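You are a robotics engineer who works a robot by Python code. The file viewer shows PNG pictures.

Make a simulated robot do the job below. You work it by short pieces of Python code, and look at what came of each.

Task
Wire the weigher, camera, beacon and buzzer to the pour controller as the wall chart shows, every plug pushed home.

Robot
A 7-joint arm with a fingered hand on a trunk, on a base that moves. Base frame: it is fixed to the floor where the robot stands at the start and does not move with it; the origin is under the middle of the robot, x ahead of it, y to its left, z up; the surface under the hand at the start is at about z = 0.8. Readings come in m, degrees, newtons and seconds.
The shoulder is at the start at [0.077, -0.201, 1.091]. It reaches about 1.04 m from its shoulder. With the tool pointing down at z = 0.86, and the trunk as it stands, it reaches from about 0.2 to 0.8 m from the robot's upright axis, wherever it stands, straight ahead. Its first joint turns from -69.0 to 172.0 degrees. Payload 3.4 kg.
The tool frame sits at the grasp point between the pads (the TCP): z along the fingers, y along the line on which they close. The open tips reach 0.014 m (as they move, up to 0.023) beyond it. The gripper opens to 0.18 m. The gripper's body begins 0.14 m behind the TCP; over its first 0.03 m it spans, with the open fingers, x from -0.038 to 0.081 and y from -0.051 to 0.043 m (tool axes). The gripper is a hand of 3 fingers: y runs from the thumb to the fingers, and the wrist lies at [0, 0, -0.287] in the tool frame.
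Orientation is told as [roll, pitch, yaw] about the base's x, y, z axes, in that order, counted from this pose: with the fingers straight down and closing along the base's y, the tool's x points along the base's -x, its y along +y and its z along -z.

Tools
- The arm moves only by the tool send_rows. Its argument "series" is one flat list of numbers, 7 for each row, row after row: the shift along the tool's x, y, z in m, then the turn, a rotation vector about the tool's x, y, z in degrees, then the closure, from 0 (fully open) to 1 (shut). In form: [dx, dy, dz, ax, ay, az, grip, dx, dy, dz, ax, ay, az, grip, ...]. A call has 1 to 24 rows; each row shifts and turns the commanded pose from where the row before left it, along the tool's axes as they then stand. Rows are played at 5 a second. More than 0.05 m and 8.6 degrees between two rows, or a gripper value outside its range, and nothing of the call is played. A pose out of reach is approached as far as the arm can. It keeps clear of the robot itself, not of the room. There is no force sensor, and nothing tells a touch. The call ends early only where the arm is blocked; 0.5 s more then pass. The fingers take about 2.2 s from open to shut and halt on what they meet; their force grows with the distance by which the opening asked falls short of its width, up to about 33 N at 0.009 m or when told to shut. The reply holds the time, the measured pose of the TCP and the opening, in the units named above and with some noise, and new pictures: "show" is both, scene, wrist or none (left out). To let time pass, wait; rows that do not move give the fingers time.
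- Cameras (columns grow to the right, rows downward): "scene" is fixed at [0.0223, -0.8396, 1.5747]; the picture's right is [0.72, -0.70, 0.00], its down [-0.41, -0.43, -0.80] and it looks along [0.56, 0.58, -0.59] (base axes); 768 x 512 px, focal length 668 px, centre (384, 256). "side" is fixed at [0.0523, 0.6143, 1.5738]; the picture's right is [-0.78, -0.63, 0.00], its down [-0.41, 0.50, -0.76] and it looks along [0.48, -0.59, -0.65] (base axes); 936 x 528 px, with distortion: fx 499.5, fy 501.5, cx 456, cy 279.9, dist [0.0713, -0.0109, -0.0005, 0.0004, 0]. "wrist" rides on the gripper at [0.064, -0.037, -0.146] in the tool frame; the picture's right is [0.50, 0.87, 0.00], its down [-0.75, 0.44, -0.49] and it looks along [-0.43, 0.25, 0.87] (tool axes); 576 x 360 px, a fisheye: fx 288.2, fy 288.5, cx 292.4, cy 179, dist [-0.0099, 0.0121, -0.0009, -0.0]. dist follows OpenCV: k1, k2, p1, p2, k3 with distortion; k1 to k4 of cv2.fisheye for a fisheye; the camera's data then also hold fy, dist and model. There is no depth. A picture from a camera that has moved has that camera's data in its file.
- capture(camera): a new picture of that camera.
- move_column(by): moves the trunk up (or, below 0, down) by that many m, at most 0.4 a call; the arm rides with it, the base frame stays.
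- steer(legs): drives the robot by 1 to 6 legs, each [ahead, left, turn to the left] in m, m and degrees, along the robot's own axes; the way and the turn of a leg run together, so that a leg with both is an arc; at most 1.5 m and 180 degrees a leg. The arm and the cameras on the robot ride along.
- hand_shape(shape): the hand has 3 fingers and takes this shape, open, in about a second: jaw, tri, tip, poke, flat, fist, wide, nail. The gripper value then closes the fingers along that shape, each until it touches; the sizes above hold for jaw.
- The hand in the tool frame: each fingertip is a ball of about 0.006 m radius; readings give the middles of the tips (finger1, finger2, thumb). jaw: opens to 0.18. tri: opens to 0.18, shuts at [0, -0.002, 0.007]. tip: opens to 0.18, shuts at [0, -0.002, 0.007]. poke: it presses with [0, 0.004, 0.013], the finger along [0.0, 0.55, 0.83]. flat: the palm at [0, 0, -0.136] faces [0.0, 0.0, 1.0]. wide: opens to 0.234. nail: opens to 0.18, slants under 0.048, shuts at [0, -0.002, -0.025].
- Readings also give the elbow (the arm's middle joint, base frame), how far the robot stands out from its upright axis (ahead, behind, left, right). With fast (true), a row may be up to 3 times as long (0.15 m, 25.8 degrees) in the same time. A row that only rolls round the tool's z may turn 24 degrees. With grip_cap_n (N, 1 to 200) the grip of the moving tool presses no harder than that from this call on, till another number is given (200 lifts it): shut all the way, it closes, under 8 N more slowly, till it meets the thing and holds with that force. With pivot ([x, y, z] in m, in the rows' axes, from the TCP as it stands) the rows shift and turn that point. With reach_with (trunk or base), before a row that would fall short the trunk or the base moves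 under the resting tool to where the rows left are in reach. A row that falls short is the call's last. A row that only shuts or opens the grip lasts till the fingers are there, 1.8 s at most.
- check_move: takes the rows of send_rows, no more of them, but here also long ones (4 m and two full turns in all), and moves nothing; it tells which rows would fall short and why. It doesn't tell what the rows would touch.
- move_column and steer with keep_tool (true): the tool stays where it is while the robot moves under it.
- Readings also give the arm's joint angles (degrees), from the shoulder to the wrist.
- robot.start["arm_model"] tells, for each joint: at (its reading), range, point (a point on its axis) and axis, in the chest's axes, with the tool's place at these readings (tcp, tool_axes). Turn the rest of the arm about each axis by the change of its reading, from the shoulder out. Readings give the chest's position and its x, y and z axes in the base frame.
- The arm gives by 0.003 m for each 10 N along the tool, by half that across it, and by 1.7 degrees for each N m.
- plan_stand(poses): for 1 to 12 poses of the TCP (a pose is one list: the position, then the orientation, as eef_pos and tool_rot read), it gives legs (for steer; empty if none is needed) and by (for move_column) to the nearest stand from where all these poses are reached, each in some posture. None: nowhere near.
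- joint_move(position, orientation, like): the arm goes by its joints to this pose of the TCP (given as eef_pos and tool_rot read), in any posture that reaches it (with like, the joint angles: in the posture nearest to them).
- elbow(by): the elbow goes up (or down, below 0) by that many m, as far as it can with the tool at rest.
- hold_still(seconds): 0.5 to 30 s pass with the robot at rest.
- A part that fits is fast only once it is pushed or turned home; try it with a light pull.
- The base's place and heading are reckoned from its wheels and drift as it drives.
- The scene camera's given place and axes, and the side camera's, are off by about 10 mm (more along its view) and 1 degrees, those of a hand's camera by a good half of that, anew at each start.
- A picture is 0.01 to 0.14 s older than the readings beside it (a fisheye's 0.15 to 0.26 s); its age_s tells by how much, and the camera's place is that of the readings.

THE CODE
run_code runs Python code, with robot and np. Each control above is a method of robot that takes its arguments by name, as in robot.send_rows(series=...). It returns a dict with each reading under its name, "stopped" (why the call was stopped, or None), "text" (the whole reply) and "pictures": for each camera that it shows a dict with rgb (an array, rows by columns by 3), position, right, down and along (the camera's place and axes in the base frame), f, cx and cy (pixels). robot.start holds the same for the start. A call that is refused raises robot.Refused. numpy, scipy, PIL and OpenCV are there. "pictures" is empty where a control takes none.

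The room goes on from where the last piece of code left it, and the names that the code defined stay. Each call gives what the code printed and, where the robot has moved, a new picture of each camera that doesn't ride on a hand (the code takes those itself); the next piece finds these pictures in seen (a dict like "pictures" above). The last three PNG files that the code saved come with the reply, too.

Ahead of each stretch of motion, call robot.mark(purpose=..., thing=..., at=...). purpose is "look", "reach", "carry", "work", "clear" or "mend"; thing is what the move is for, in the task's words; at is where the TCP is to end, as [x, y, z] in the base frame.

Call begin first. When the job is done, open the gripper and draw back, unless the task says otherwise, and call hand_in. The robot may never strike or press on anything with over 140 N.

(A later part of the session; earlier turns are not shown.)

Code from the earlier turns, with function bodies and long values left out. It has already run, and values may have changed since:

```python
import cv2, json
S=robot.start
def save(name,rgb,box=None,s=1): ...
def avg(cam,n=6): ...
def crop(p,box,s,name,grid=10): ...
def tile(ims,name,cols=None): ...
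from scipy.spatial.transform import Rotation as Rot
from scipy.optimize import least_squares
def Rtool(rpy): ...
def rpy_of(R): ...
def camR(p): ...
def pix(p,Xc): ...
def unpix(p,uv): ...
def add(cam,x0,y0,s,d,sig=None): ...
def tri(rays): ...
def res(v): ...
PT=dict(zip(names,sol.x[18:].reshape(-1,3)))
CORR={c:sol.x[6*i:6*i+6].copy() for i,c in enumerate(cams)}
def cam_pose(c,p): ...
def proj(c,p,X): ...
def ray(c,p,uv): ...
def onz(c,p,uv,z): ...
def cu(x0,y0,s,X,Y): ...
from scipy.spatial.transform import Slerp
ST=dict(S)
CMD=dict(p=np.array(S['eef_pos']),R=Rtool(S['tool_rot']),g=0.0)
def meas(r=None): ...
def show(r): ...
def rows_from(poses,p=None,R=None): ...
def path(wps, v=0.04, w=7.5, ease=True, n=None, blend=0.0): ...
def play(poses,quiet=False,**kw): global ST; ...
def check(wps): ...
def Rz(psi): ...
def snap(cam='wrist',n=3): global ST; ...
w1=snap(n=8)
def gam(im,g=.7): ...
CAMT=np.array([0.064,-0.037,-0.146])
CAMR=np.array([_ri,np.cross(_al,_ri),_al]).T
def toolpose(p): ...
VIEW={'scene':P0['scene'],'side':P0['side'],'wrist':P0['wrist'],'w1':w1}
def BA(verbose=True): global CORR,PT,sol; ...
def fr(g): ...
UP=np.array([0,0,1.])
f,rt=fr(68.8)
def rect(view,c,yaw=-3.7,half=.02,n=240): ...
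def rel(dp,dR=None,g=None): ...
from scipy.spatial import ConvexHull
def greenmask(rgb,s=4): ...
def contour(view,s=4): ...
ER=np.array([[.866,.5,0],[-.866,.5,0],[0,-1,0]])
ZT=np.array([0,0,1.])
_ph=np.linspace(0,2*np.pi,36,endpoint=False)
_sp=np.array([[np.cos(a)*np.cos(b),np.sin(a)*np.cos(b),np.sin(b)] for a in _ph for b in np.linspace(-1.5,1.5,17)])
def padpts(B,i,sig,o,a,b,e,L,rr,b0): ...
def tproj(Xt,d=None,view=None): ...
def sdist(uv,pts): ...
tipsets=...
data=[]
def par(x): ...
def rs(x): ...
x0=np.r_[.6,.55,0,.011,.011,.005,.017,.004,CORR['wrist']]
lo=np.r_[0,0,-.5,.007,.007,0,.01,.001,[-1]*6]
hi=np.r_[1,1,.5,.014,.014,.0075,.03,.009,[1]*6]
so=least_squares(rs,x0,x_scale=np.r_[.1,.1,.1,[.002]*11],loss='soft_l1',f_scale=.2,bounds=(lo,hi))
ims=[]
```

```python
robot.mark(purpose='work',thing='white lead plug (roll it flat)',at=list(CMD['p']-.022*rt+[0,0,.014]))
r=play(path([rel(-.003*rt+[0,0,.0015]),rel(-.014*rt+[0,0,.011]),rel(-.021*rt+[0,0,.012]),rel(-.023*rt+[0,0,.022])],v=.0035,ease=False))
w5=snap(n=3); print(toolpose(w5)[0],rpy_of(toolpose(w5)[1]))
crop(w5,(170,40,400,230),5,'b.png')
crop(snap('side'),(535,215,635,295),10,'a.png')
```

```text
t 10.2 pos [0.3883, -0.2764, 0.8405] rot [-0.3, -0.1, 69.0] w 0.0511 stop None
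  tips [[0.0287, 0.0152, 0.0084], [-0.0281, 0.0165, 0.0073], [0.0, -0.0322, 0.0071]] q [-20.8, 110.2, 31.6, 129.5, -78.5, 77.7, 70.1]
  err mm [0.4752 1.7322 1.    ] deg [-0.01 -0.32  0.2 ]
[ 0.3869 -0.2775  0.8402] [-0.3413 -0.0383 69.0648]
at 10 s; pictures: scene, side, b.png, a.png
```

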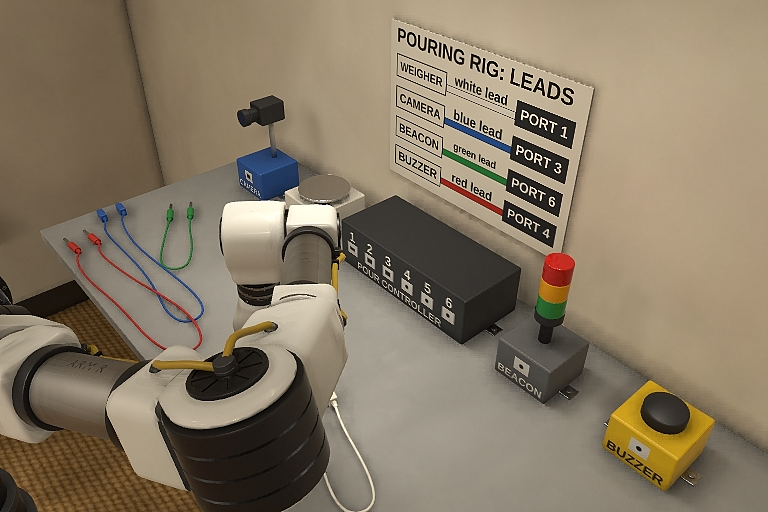

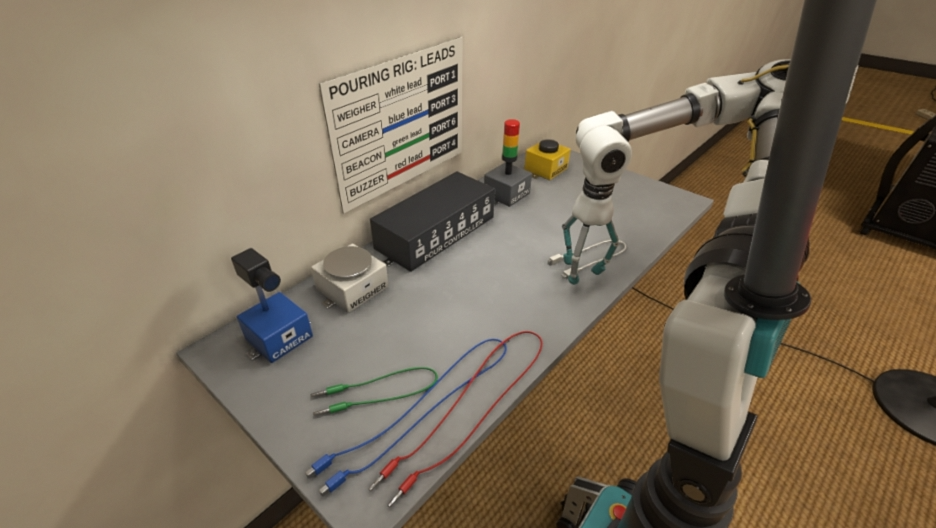

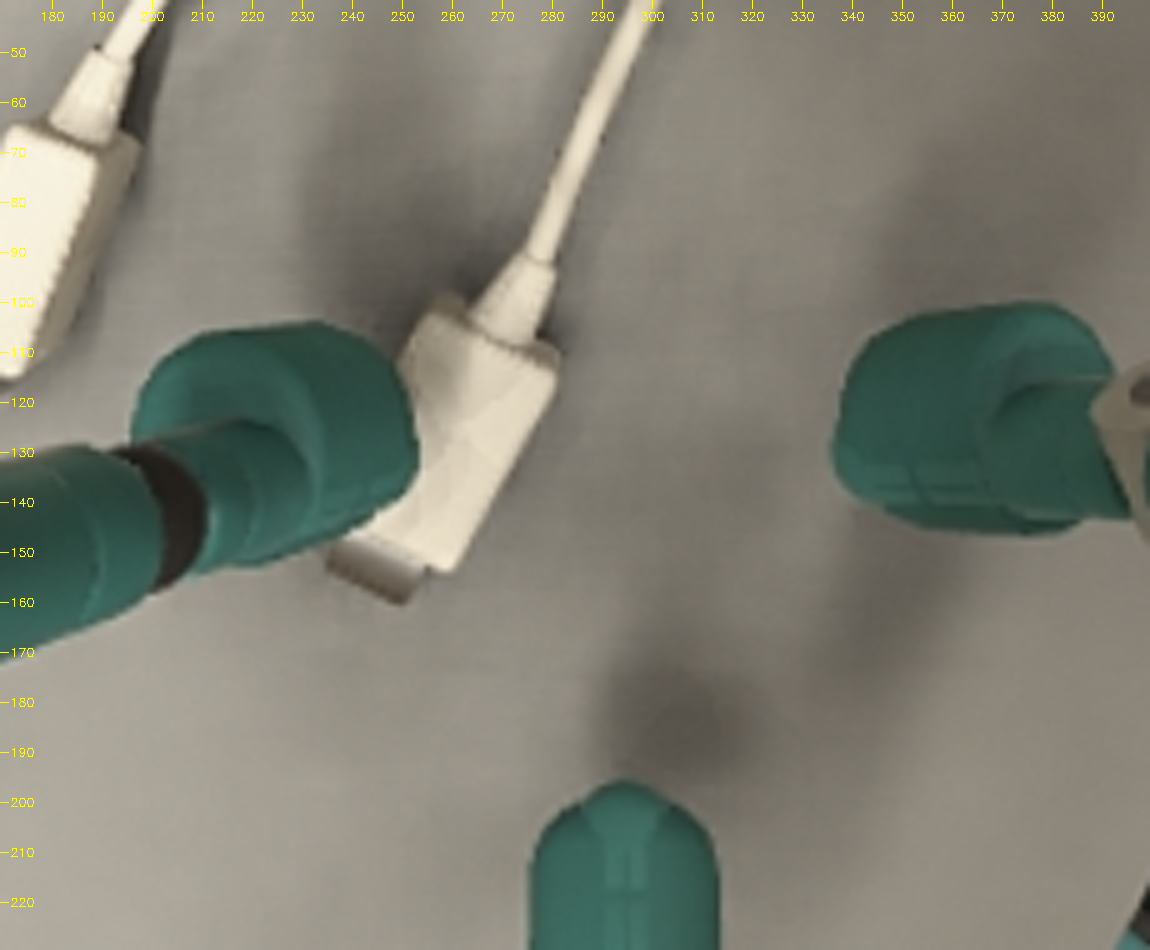

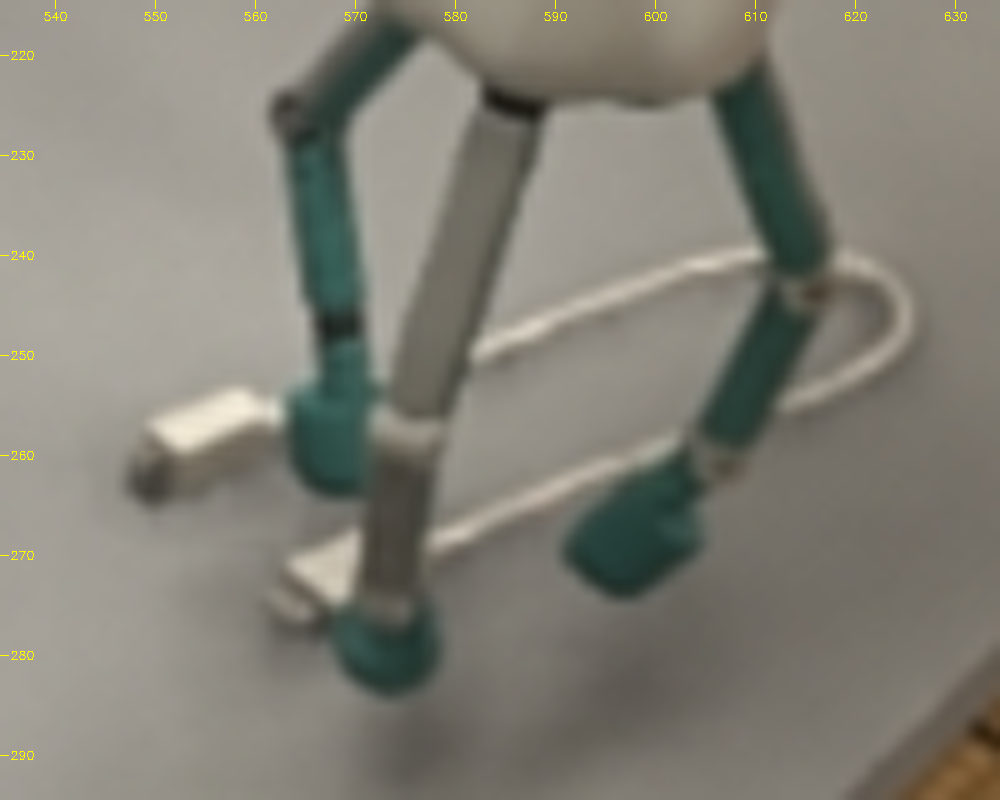

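```python
ZT0=0.800
for q in [(558,378),(452,573),(425,313)]: print(onz('wrist',w5,cu(170,40,5,*q),ZT0+.012))
for q in [(327,563),(405,602)]: print(onz('wrist',w5,cu(170,40,5,*q),ZT0+.007))
def Rpen(g,th):
    f,rt=fr(g); t=np.radians(th); z=f*np.sin(t)-UP*np.cos(t); y=-(f*np.cos(t)+UP*np.sin(t)); return np.array([np.cross(y,z),y,z]).T
def pen(pt,g,th,Q=(0,.009,.007)):
    R=Rpen(g,th); return np.array(pt)-R@np.array(Q),R
c=np.array([0.407,-0.291,0.835])
wp=[(*pen(c,68,50),.8)]
print(check(wp))
fi,ri=fr(-3.7)
for k in ['p1','pW','pK','p3','p4','p6','pB','pZ']:
    print(k,check(wp+[(*pen(PT[k]-.08*fi,-3.7,50),.8),(*pen(PT[k]-.02*fi,-3.7,50),.8)]).split('fingertips')[0])
```

```text
[ 0.3976 -0.2946  0.812 ]
[ 0.4076 -0.267   0.812 ]
[ 0.4144 -0.3005  0.812 ]
[ 0.4246 -0.2637  0.807 ]
[ 0.4137 -0.2595  0.807 ]
every row is in reach
fingertips at the last pose, as now bent (base frame): [[0.431, -0.304, 0.831], [0.379, -0.284, 0.831], [0.416, -0.266, 0.868]]
p1 every row is in reach

pW every row is in reach

pK every row is in reach

p3 every row is in reach

p4 every row is in reach

p6 every row is in reach

pB every row is in reach

pZ every row is in reach
at 10 s; pictures: scene, side
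```

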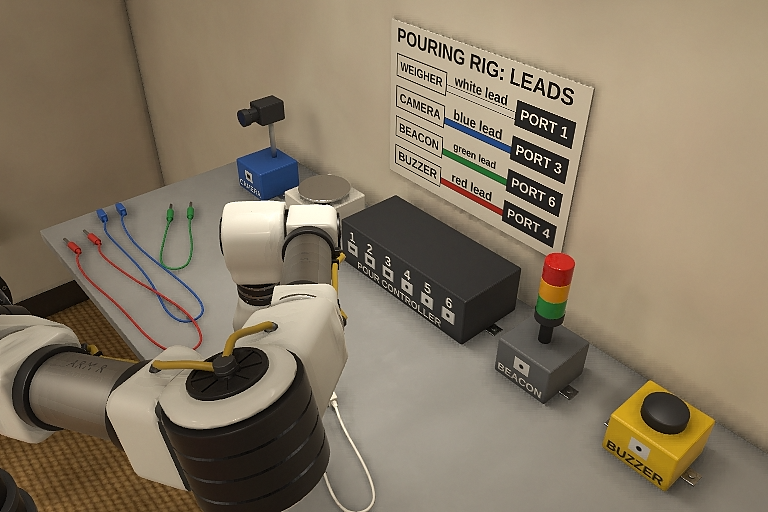

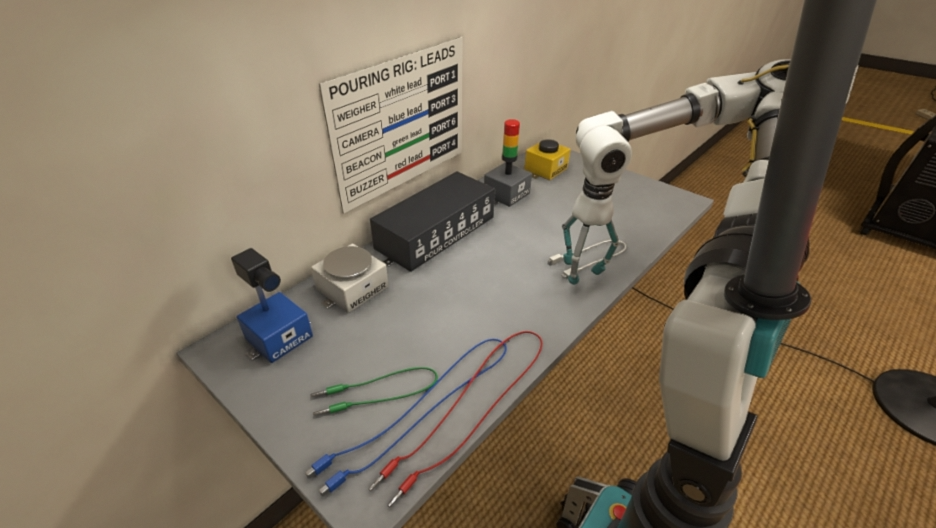

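```python
f,rt=fr(70); rear=np.array([0.406,-0.2976,ZT0])
hp,hR=pen(rear+.003*f+.032*UP,70,50)
mid=((CMD['p']+hp)/2+[0,0,.012],Slerp([0,1],Rot.from_matrix([CMD['R'],hR]))(.5).as_matrix(),.76)
robot.mark(purpose='reach',thing='white lead plug',at=list(hp))
r=play(path([mid,(hp,hR,.81)],blend=3))
w6=snap(n=3); print(toolpose(w6)[0],rpy_of(toolpose(w6)[1]))
save('a.png',w6['rgb'],None,2)
crop(w6,(200,60,390,240),6,'b.png')
tile([crop(snap('side'),(535,200,655,300),6,None),crop(snap('scene'),(230,330,370,450),5,None)],'c.png')
```

```text
t 13.9 pos [0.4049, -0.2932, 0.843] rot [-50.2, 0.2, 159.9] w 0.035 stop None
  tips [[0.0209, 0.0119, 0.0072], [-0.0195, 0.0112, 0.0069], [-0.0001, -0.0243, 0.0083]] q [-11.5, 50.2, 38.0, 116.6, -74.5, 90.4, -60.8]
  err mm [-2.2707  1.1836 -0.3939] deg [ 0.12 -0.26 -0.1 ]
[ 0.4067 -0.2925  0.8435] [-50.1286   0.212  159.8417]
at 14 s; pictures: scene, side, a.png, b.png, c.png
```

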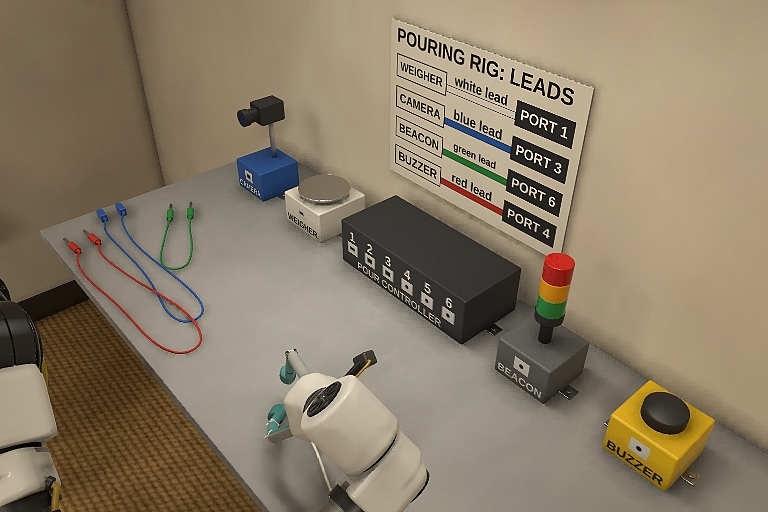

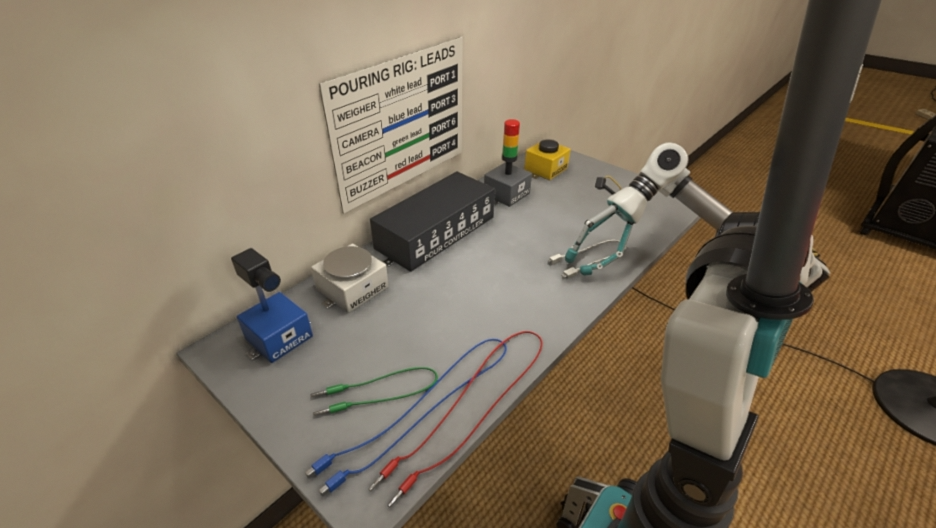

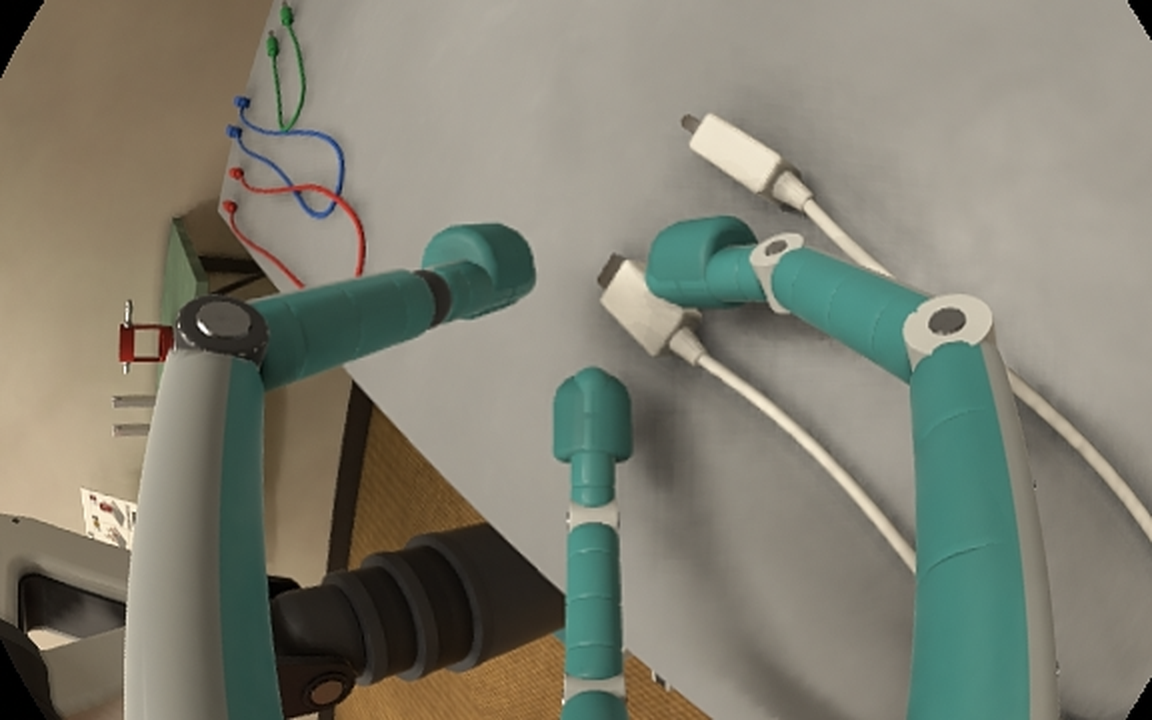

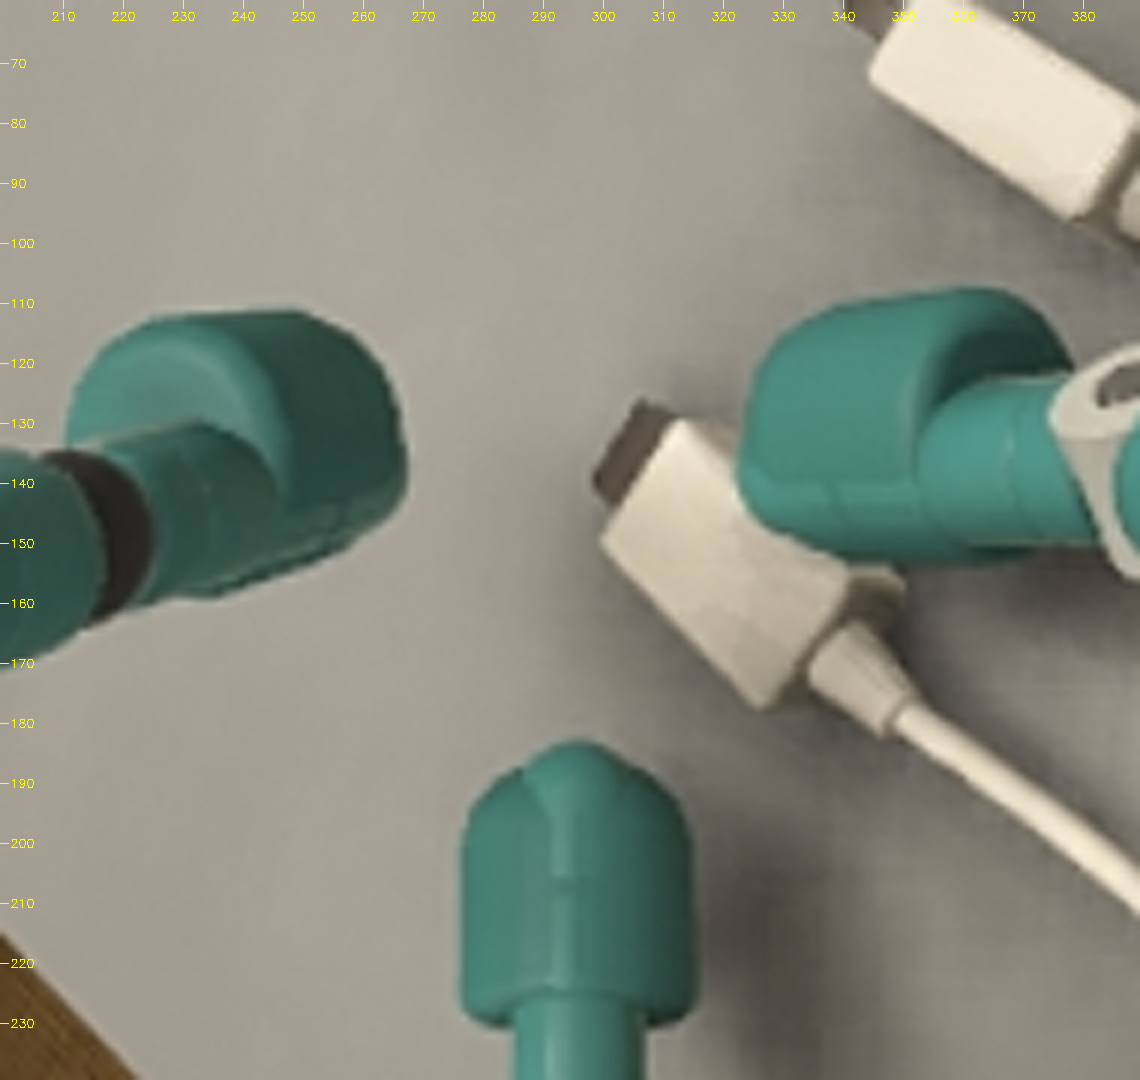

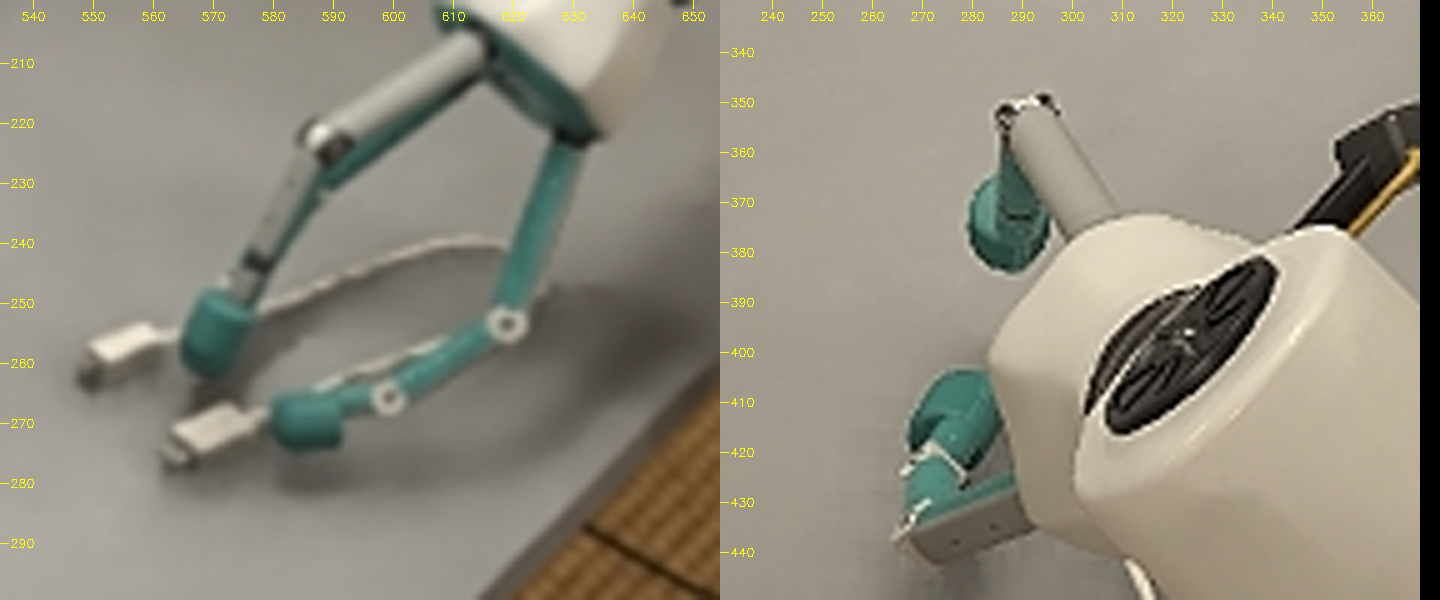

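```python
print(ST['text'])
VIEW['w5']=w5; VIEW['w6']=w6
add('w5',170,40,5,dict(A5=(560,378),A6=(452,575),A7=(425,313),A8=(325,565),A9=(405,604)),.5)
add('w6',200,60,6,dict(A5=(760,712),A6=(598,543),A7=(850,578),A8=(645,398),A9=(591,480)),.5)
BA()
crop(w6,(100,0,200,130),8,'a.png')
AM=S['arm_model']
def FK(q,st=None):
    st=st or ST; T=np.eye(4); pts=[]
    for i in range(7):
        a=np.array(AM['axis'][i]); a/=np.linalg.norm(a); p0=np.array(AM['point'][i]); pts.append(T[:3,:3]@p0+T[:3,3])
        M=np.eye(4); M[:3,:3]=Rot.from_rotvec(a*np.radians(q[i]-AM['at'][i])).as_matrix(); M[:3,3]=p0-M[:3,:3]@p0; T=T@M
    C=np.array(st['chest axes']).T; c=np.array(st['chest position'])
    return c+C@(T[:3,:3]@AM['tcp']+T[:3,3]), C@T[:3,:3]@np.array(AM['tool_axes']).T, c+np.array(pts)@C.T
p,R,pts=FK(ST['joint angles']); print(p,rpy_of(R),pts)
```

```text
clock: 13.9
eef_pos: [0.4049, -0.2932, 0.843]
tool_rot: [-50.2, 0.2, 159.9]
gripper_width: 0.035
shape: jaw
fingertips: [[0.0209, 0.0119, 0.0072], [-0.0195, 0.0112, 0.0069], [-0.0001, -0.0243, 0.0083]]
joint angles: [-11.5, 50.2, 38.0, 116.6, -74.5, 90.4, -60.8]
elbow: [0.0101, -0.5078, 0.8658]
joints allow a turn about the tool's z of: [250.0, -110.0]
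trunk travel left (down, up): [-0.2, 0.342]
robot x, y, heading: [0.0009, -0.002, -0.1]
stands out: [0.451, 0.256, 0.238, 0.611]
chest position: [0.0597, -0.0062, 1.0926]
chest axes: [[0.9809, 0.0011, -0.1943], [0.0, 1.0, 0.0057], [0.1943, -0.0056, 0.9809]]
cost 47.298773934083805 dof 172
[[ 0.0112 -0.0004 -0.0014  0.0043  0.014   0.0032]
 [ 0.0108 -0.0072  0.0013 -0.004   0.0052  0.0062]
 [-0.0009  0.0002  0.0086 -0.0043 -0.0026  0.0074]] [0.0005 0.0005 0.0016 0.002  0.0026 0.003 ]
{'wrist': array([ 0. ,  0.3,  0.2, -0.8, -0.3,  0.2]), 'w1': array([-0.4, -0.1, -0.5,  1.4,  2.8,  2.4]), 'w2': array([ 0.4, -0.1,  0.3, -0.8, -2.1, -1.8]), 'w5': array([ 0.4,  0.3,  0. , -0.4, -0.7, -0.2]), 'w6': array([-0.4, -0.3, -0. , -0.8,  0.2,  0.1])}
A1 [ 0.4353 -0.2786  0.8187] [0.5469 0.8129 1.6594]
A2 [ 0.4239 -0.2746  0.8192] [0.5476 0.8182 1.6378]
A3 [ 0.4136 -0.3013  0.8193] [0.5638 0.7976 1.652 ]
A4 [ 0.4249 -0.3056  0.8184] [0.5587 0.7911 1.6778]
A5 [ 0.3982 -0.2936  0.8109] [0.6396 1.3813 2.8355]
A6 [ 0.4083 -0.2654  0.8106] [0.5711 1.8775 2.9614]
A7 [ 0.4151 -0.3     0.8124] [0.5572 1.2829 2.7629]
A8 [ 0.4255 -0.2625  0.8065] [0.5947 1.9404 3.0398]
A9 [ 0.4143 -0.2584  0.8069] [0.5614 2.0263 3.0703]
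cFBL [ 0.7144 -0.0522  0.8041] [1.4539 1.5101 2.0189]
p1 [ 0.7106 -0.0849  0.8475] [0.9664 1.1655 1.8072]
p2 [ 0.7071 -0.1347  0.8474] [0.8834 1.1478 1.8103]
p3 [ 0.7035 -0.1844  0.8478] [0.8366 1.1337 1.8126]
p4 [ 0.7006 -0.2345  0.8474] [0.8087 1.1239 1.8104]
p5 [ 0.6975 -0.2844  0.8474] [0.8236 1.1168 1.8098]
p6 [ 0.6942 -0.3343  0.8475] [0.8714 1.1138 1.8103]
pB [ 0.6847 -0.4885  0.8475] [1.2453 1.3077 1.8771]
pK [0.7323 0.278  0.8474] [2.0934 1.6789 1.8595]
pW [0.7201 0.0785 0.8477] [1.4549 1.3765 1.8553]
pZ [ 0.6722 -0.6873  0.8474] [1.7291 1.4914 1.9172]
[ 0.4035 -0.2893  0.8469] [-50.0173   0.4646 159.942 ] [[ 0.076  -0.1281  1.0893]
 [ 0.0761 -0.203   1.0891]
 [ 0.0477 -0.2916  1.0208]
 [ 0.0109 -0.5109  0.8655]
 [ 0.1217 -0.5396  0.8942]
 [ 0.3266 -0.4956  1.0314]
 [ 0.3413 -0.4561  0.9961]]
at 14 s; pictures: a.png
```

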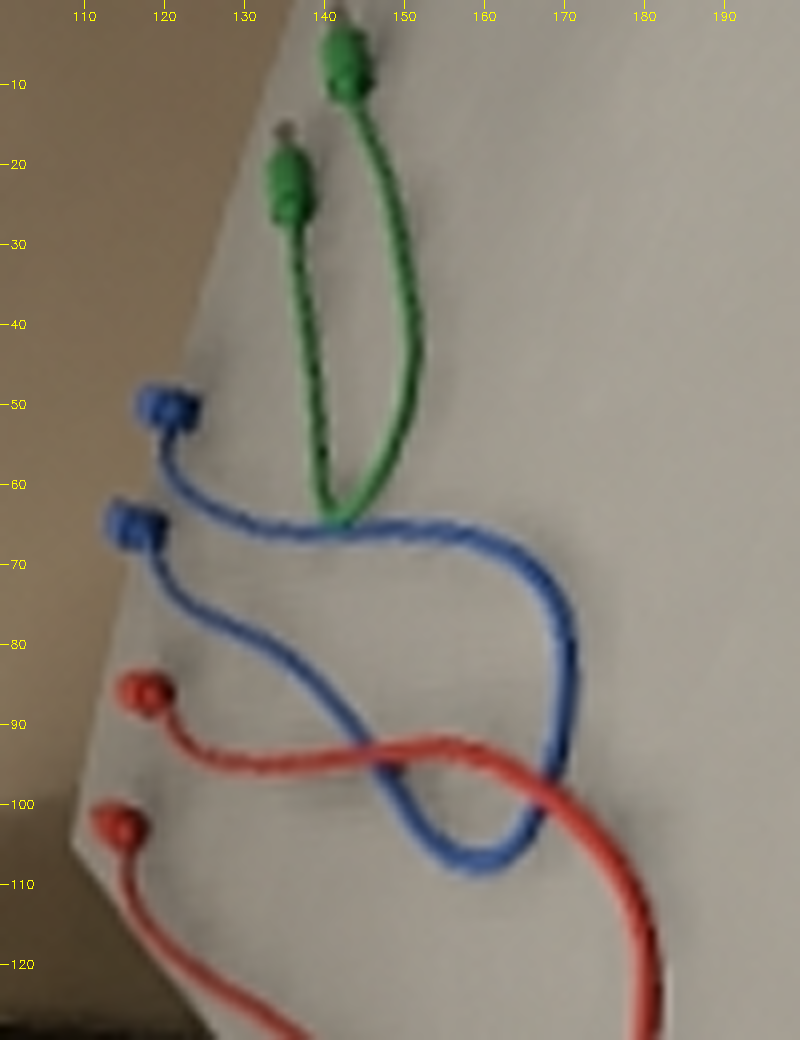

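```python
def status(v=None):
    p,R,pts=FK(ST['joint angles']); print('  FK',p,rpy_of(R).round(2),'elbow',ST['elbow'])
    if v is not None: a,b=toolpose(v); print('  cam-tool',a,rpy_of(b).round(2))
f,rt=fr(70.2); rear=np.array([0.4066,-0.2968,ZT0]); Qp=np.array([0.0004,.009,.007])
now=np.array([0.4063,-0.2928,0.8435])+CMD['R']@Qp; print(now)
d=rear+.006*f+.0115*UP-now; print(d)
robot.mark(purpose='reach',thing='white lead plug',at=list(CMD['p']+d))
r=play(path([rel(d+[0,0,.008]),rel(d)],v=.003,ease=False))
w7=snap(n=3); status(w7)
crop(w7,(200,60,390,240),6,'b.png')
crop(snap('side'),(535,225,645,300),10,'c.png')
```

```text
[ 0.4065 -0.2933  0.8321]
[ 0.0021  0.0022 -0.0206]
t 15.7 pos [0.4092, -0.2921, 0.824] rot [-50.2, 0.2, 159.9] w 0.035 stop None
  tips [[0.0209, 0.0119, 0.0072], [-0.0195, 0.0112, 0.0069], [-0.0001, -0.0243, 0.0083]] q [-12.0, 49.0, 36.3, 115.8, -76.1, 89.4, -62.9]
  err mm [-0.0718  0.1043  1.2122] deg [ 0.12 -0.26 -0.1 ]
  FK [ 0.4058 -0.288   0.8277] [-50.     0.44 159.95] elbow [0.0065, -0.5055, 0.8581]
  cam-tool [ 0.408  -0.2922  0.8247] [-50.19   0.18 159.92]
at 16 s; pictures: scene, side, b.png, c.png
```

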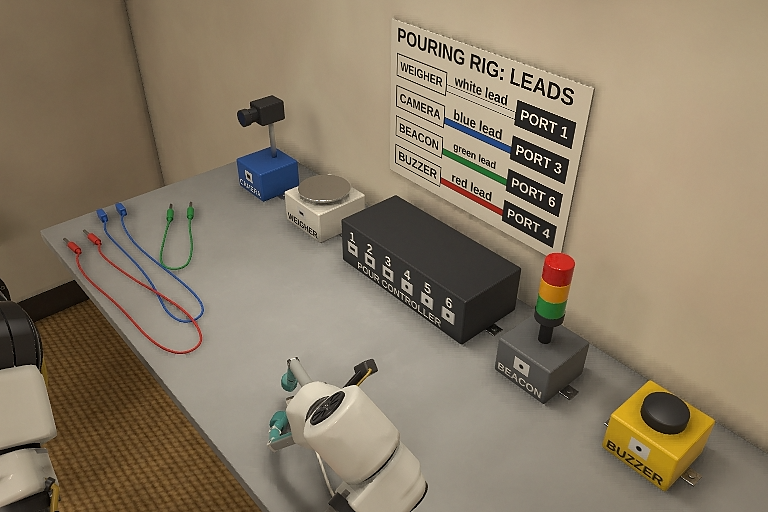

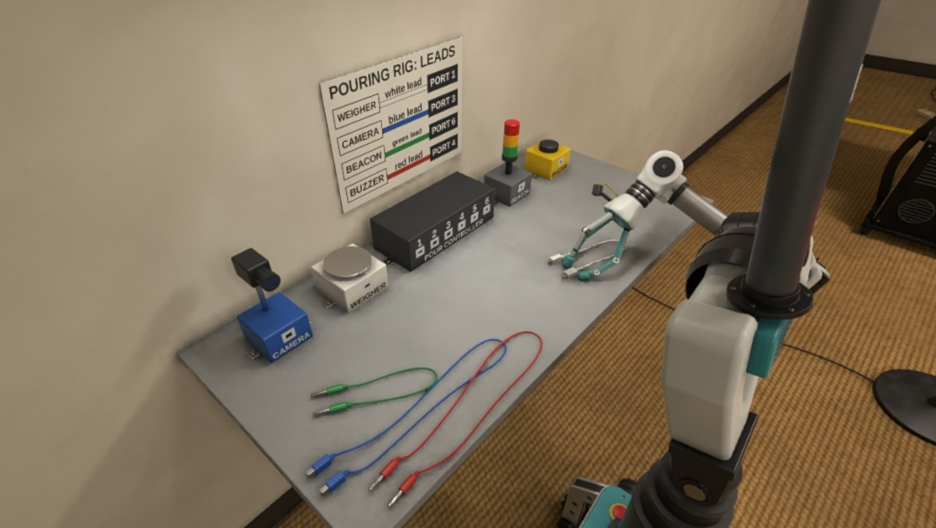

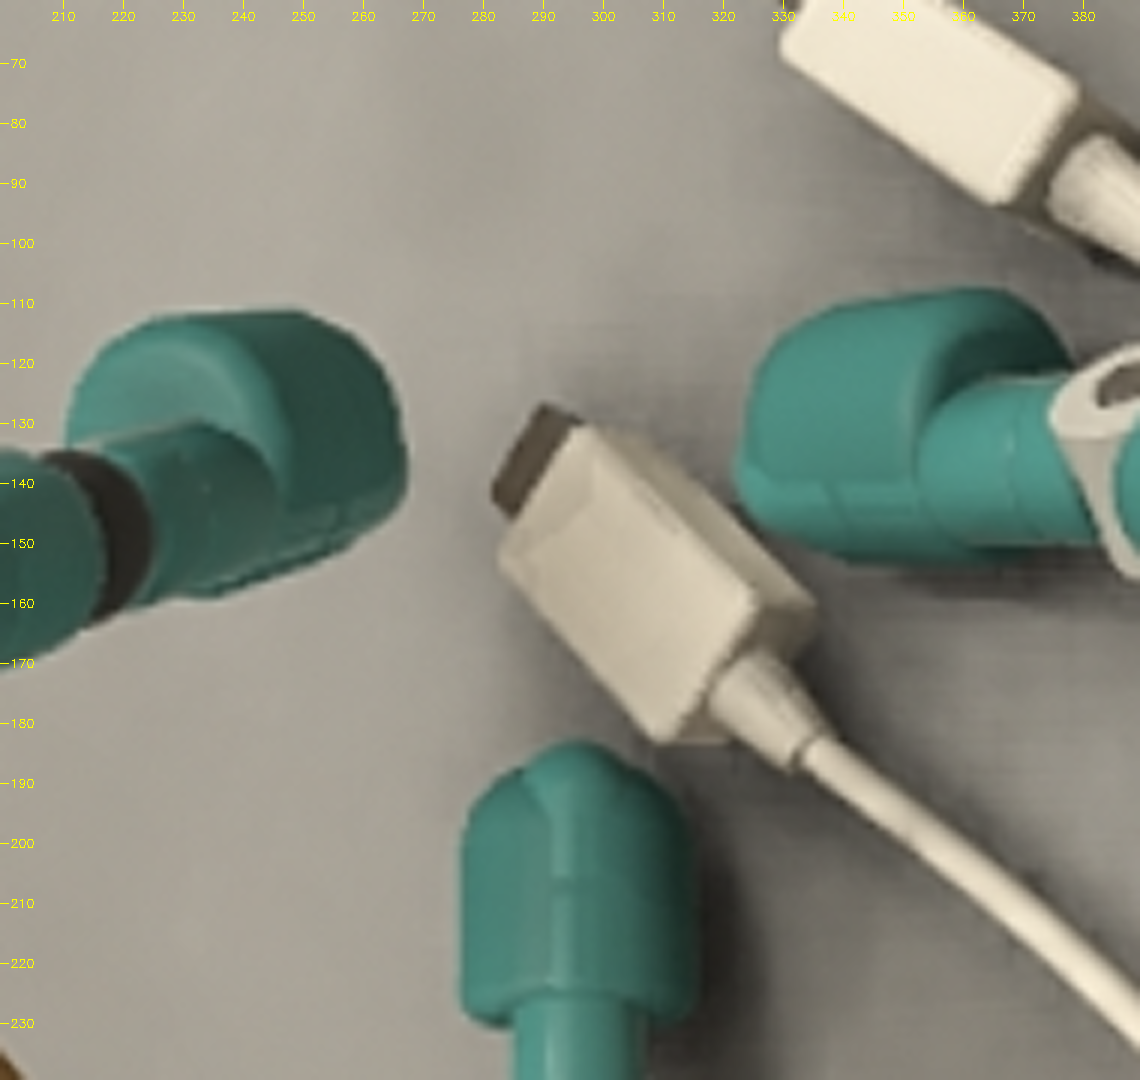

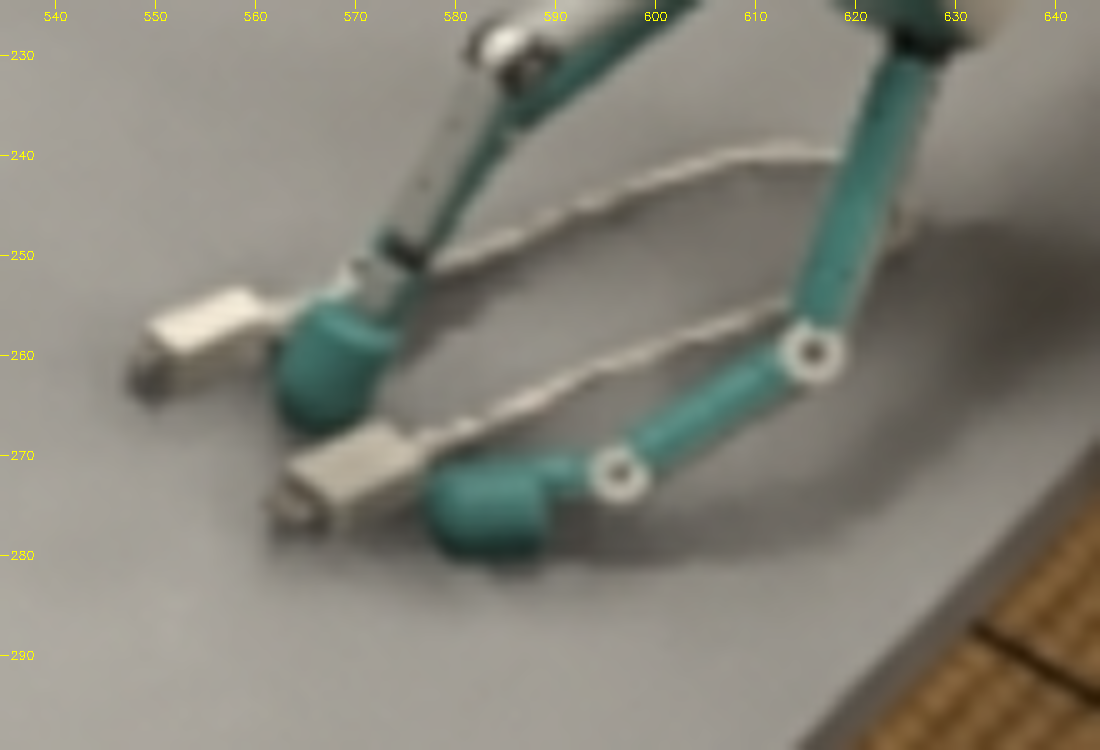

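```python
r=play(path([rel([0,0,-.004])],v=.002,ease=False))
w8=snap(n=3); status(w8)
crop(w8,(200,60,390,240),6,'b.png')
crop(snap('side'),(535,225,645,300),10,'c.png')
```

```text
t 16.6 pos [0.4071, -0.2908, 0.8209] rot [-50.2, 0.2, 159.8] w 0.035 stop None
  tips [[0.0209, 0.0119, 0.0072], [-0.0195, 0.0112, 0.0069], [-0.0001, -0.0243, 0.0083]] q [-12.2, 48.7, 36.1, 115.7, -76.4, 89.3, -63.3]
  err mm [-2.1718  1.4043  2.1122] deg [ 0.12 -0.26 -0.2 ]
  FK [ 0.4054 -0.2878  0.8239] [-49.98   0.39 159.96] elbow [0.0046, -0.5021, 0.8588]
  cam-tool [ 0.4081 -0.2926  0.8203] [-50.23   0.23 159.92]
at 17 s; pictures: scene, side, b.png, c.png
```

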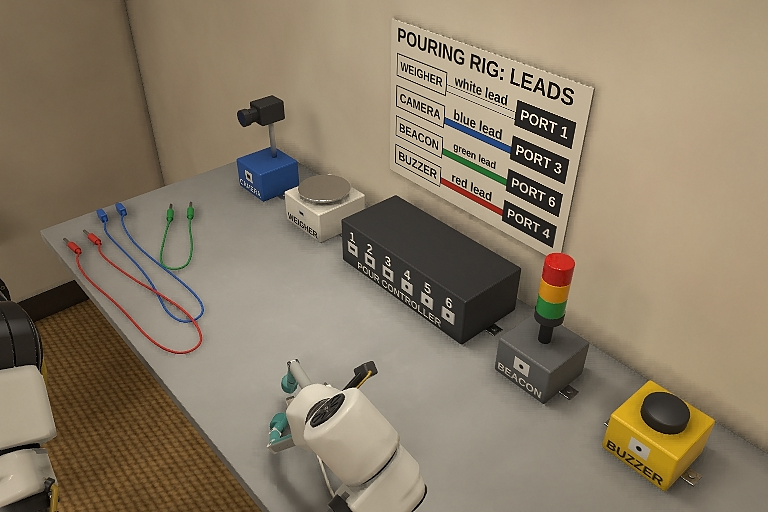

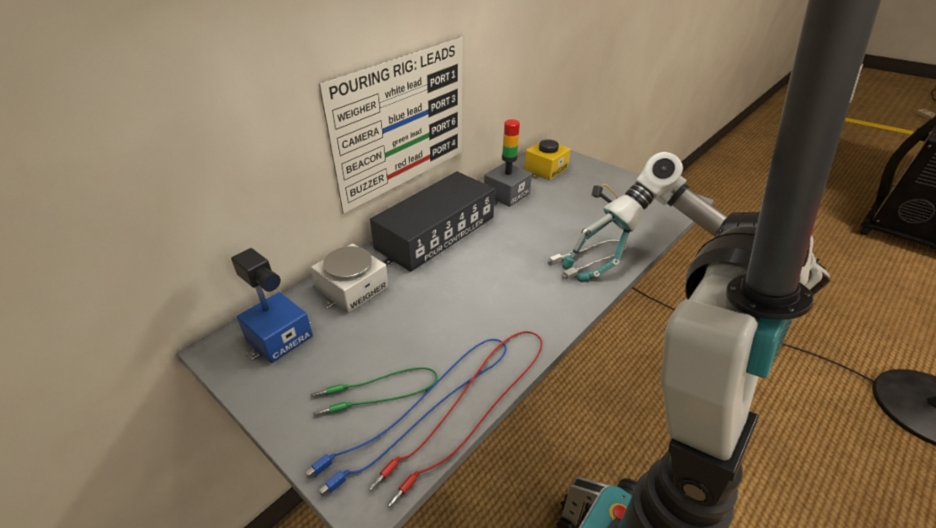

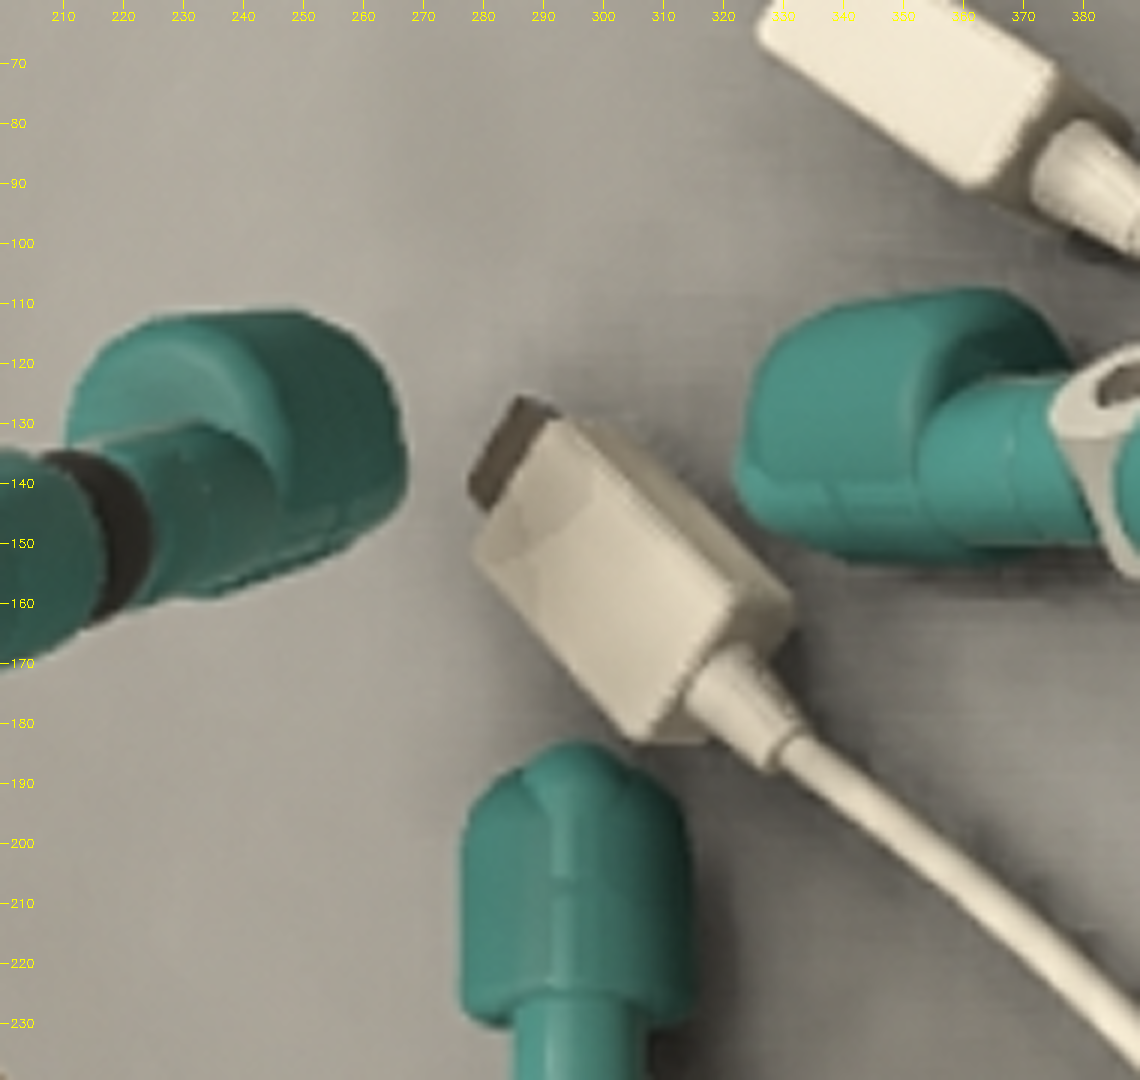

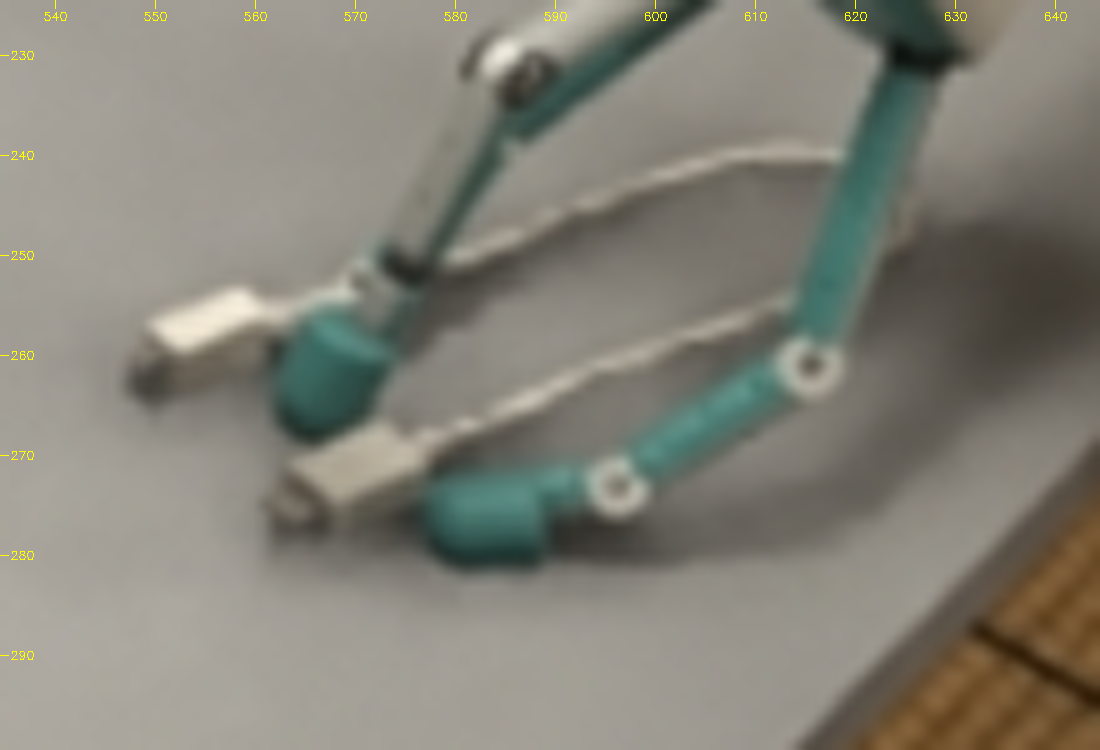

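```python
robot.mark(purpose='reach',thing='white lead plug (grasp)',at=list(CMD['p']))
r=play([rel([0,0,0],g=.85),rel([0,0,-.0008],g=.88),rel([0,0,-.0015],g=.91),rel([0,0,-.0015],g=1.)])
w9=snap(n=3); status(w9)
crop(w9,(200,60,390,240),6,'b.png')
```

```text
t 18.6 pos [0.4078, -0.2926, 0.8186] rot [-50.0, -0.1, 160.0] w 0.0007 stop None
  tips [[-0.0165, -0.02, -0.0098], [0.0109, -0.0088, -0.0026], [0.0005, 0.0197, -0.0085]] q [-12.3, 48.7, 36.0, 115.6, -76.6, 89.3, -63.4]
  err mm [-1.4718 -0.3957  1.3122] deg [0.03 0.09 0.  ]
  FK [ 0.405  -0.2882  0.8217] [-49.76   0.3  159.94] elbow [0.0081, -0.5032, 0.8628]
  cam-tool [ 0.4081 -0.2911  0.8219] [-49.93   0.18 159.91]
at 20 s; pictures: scene, side, b.png
```

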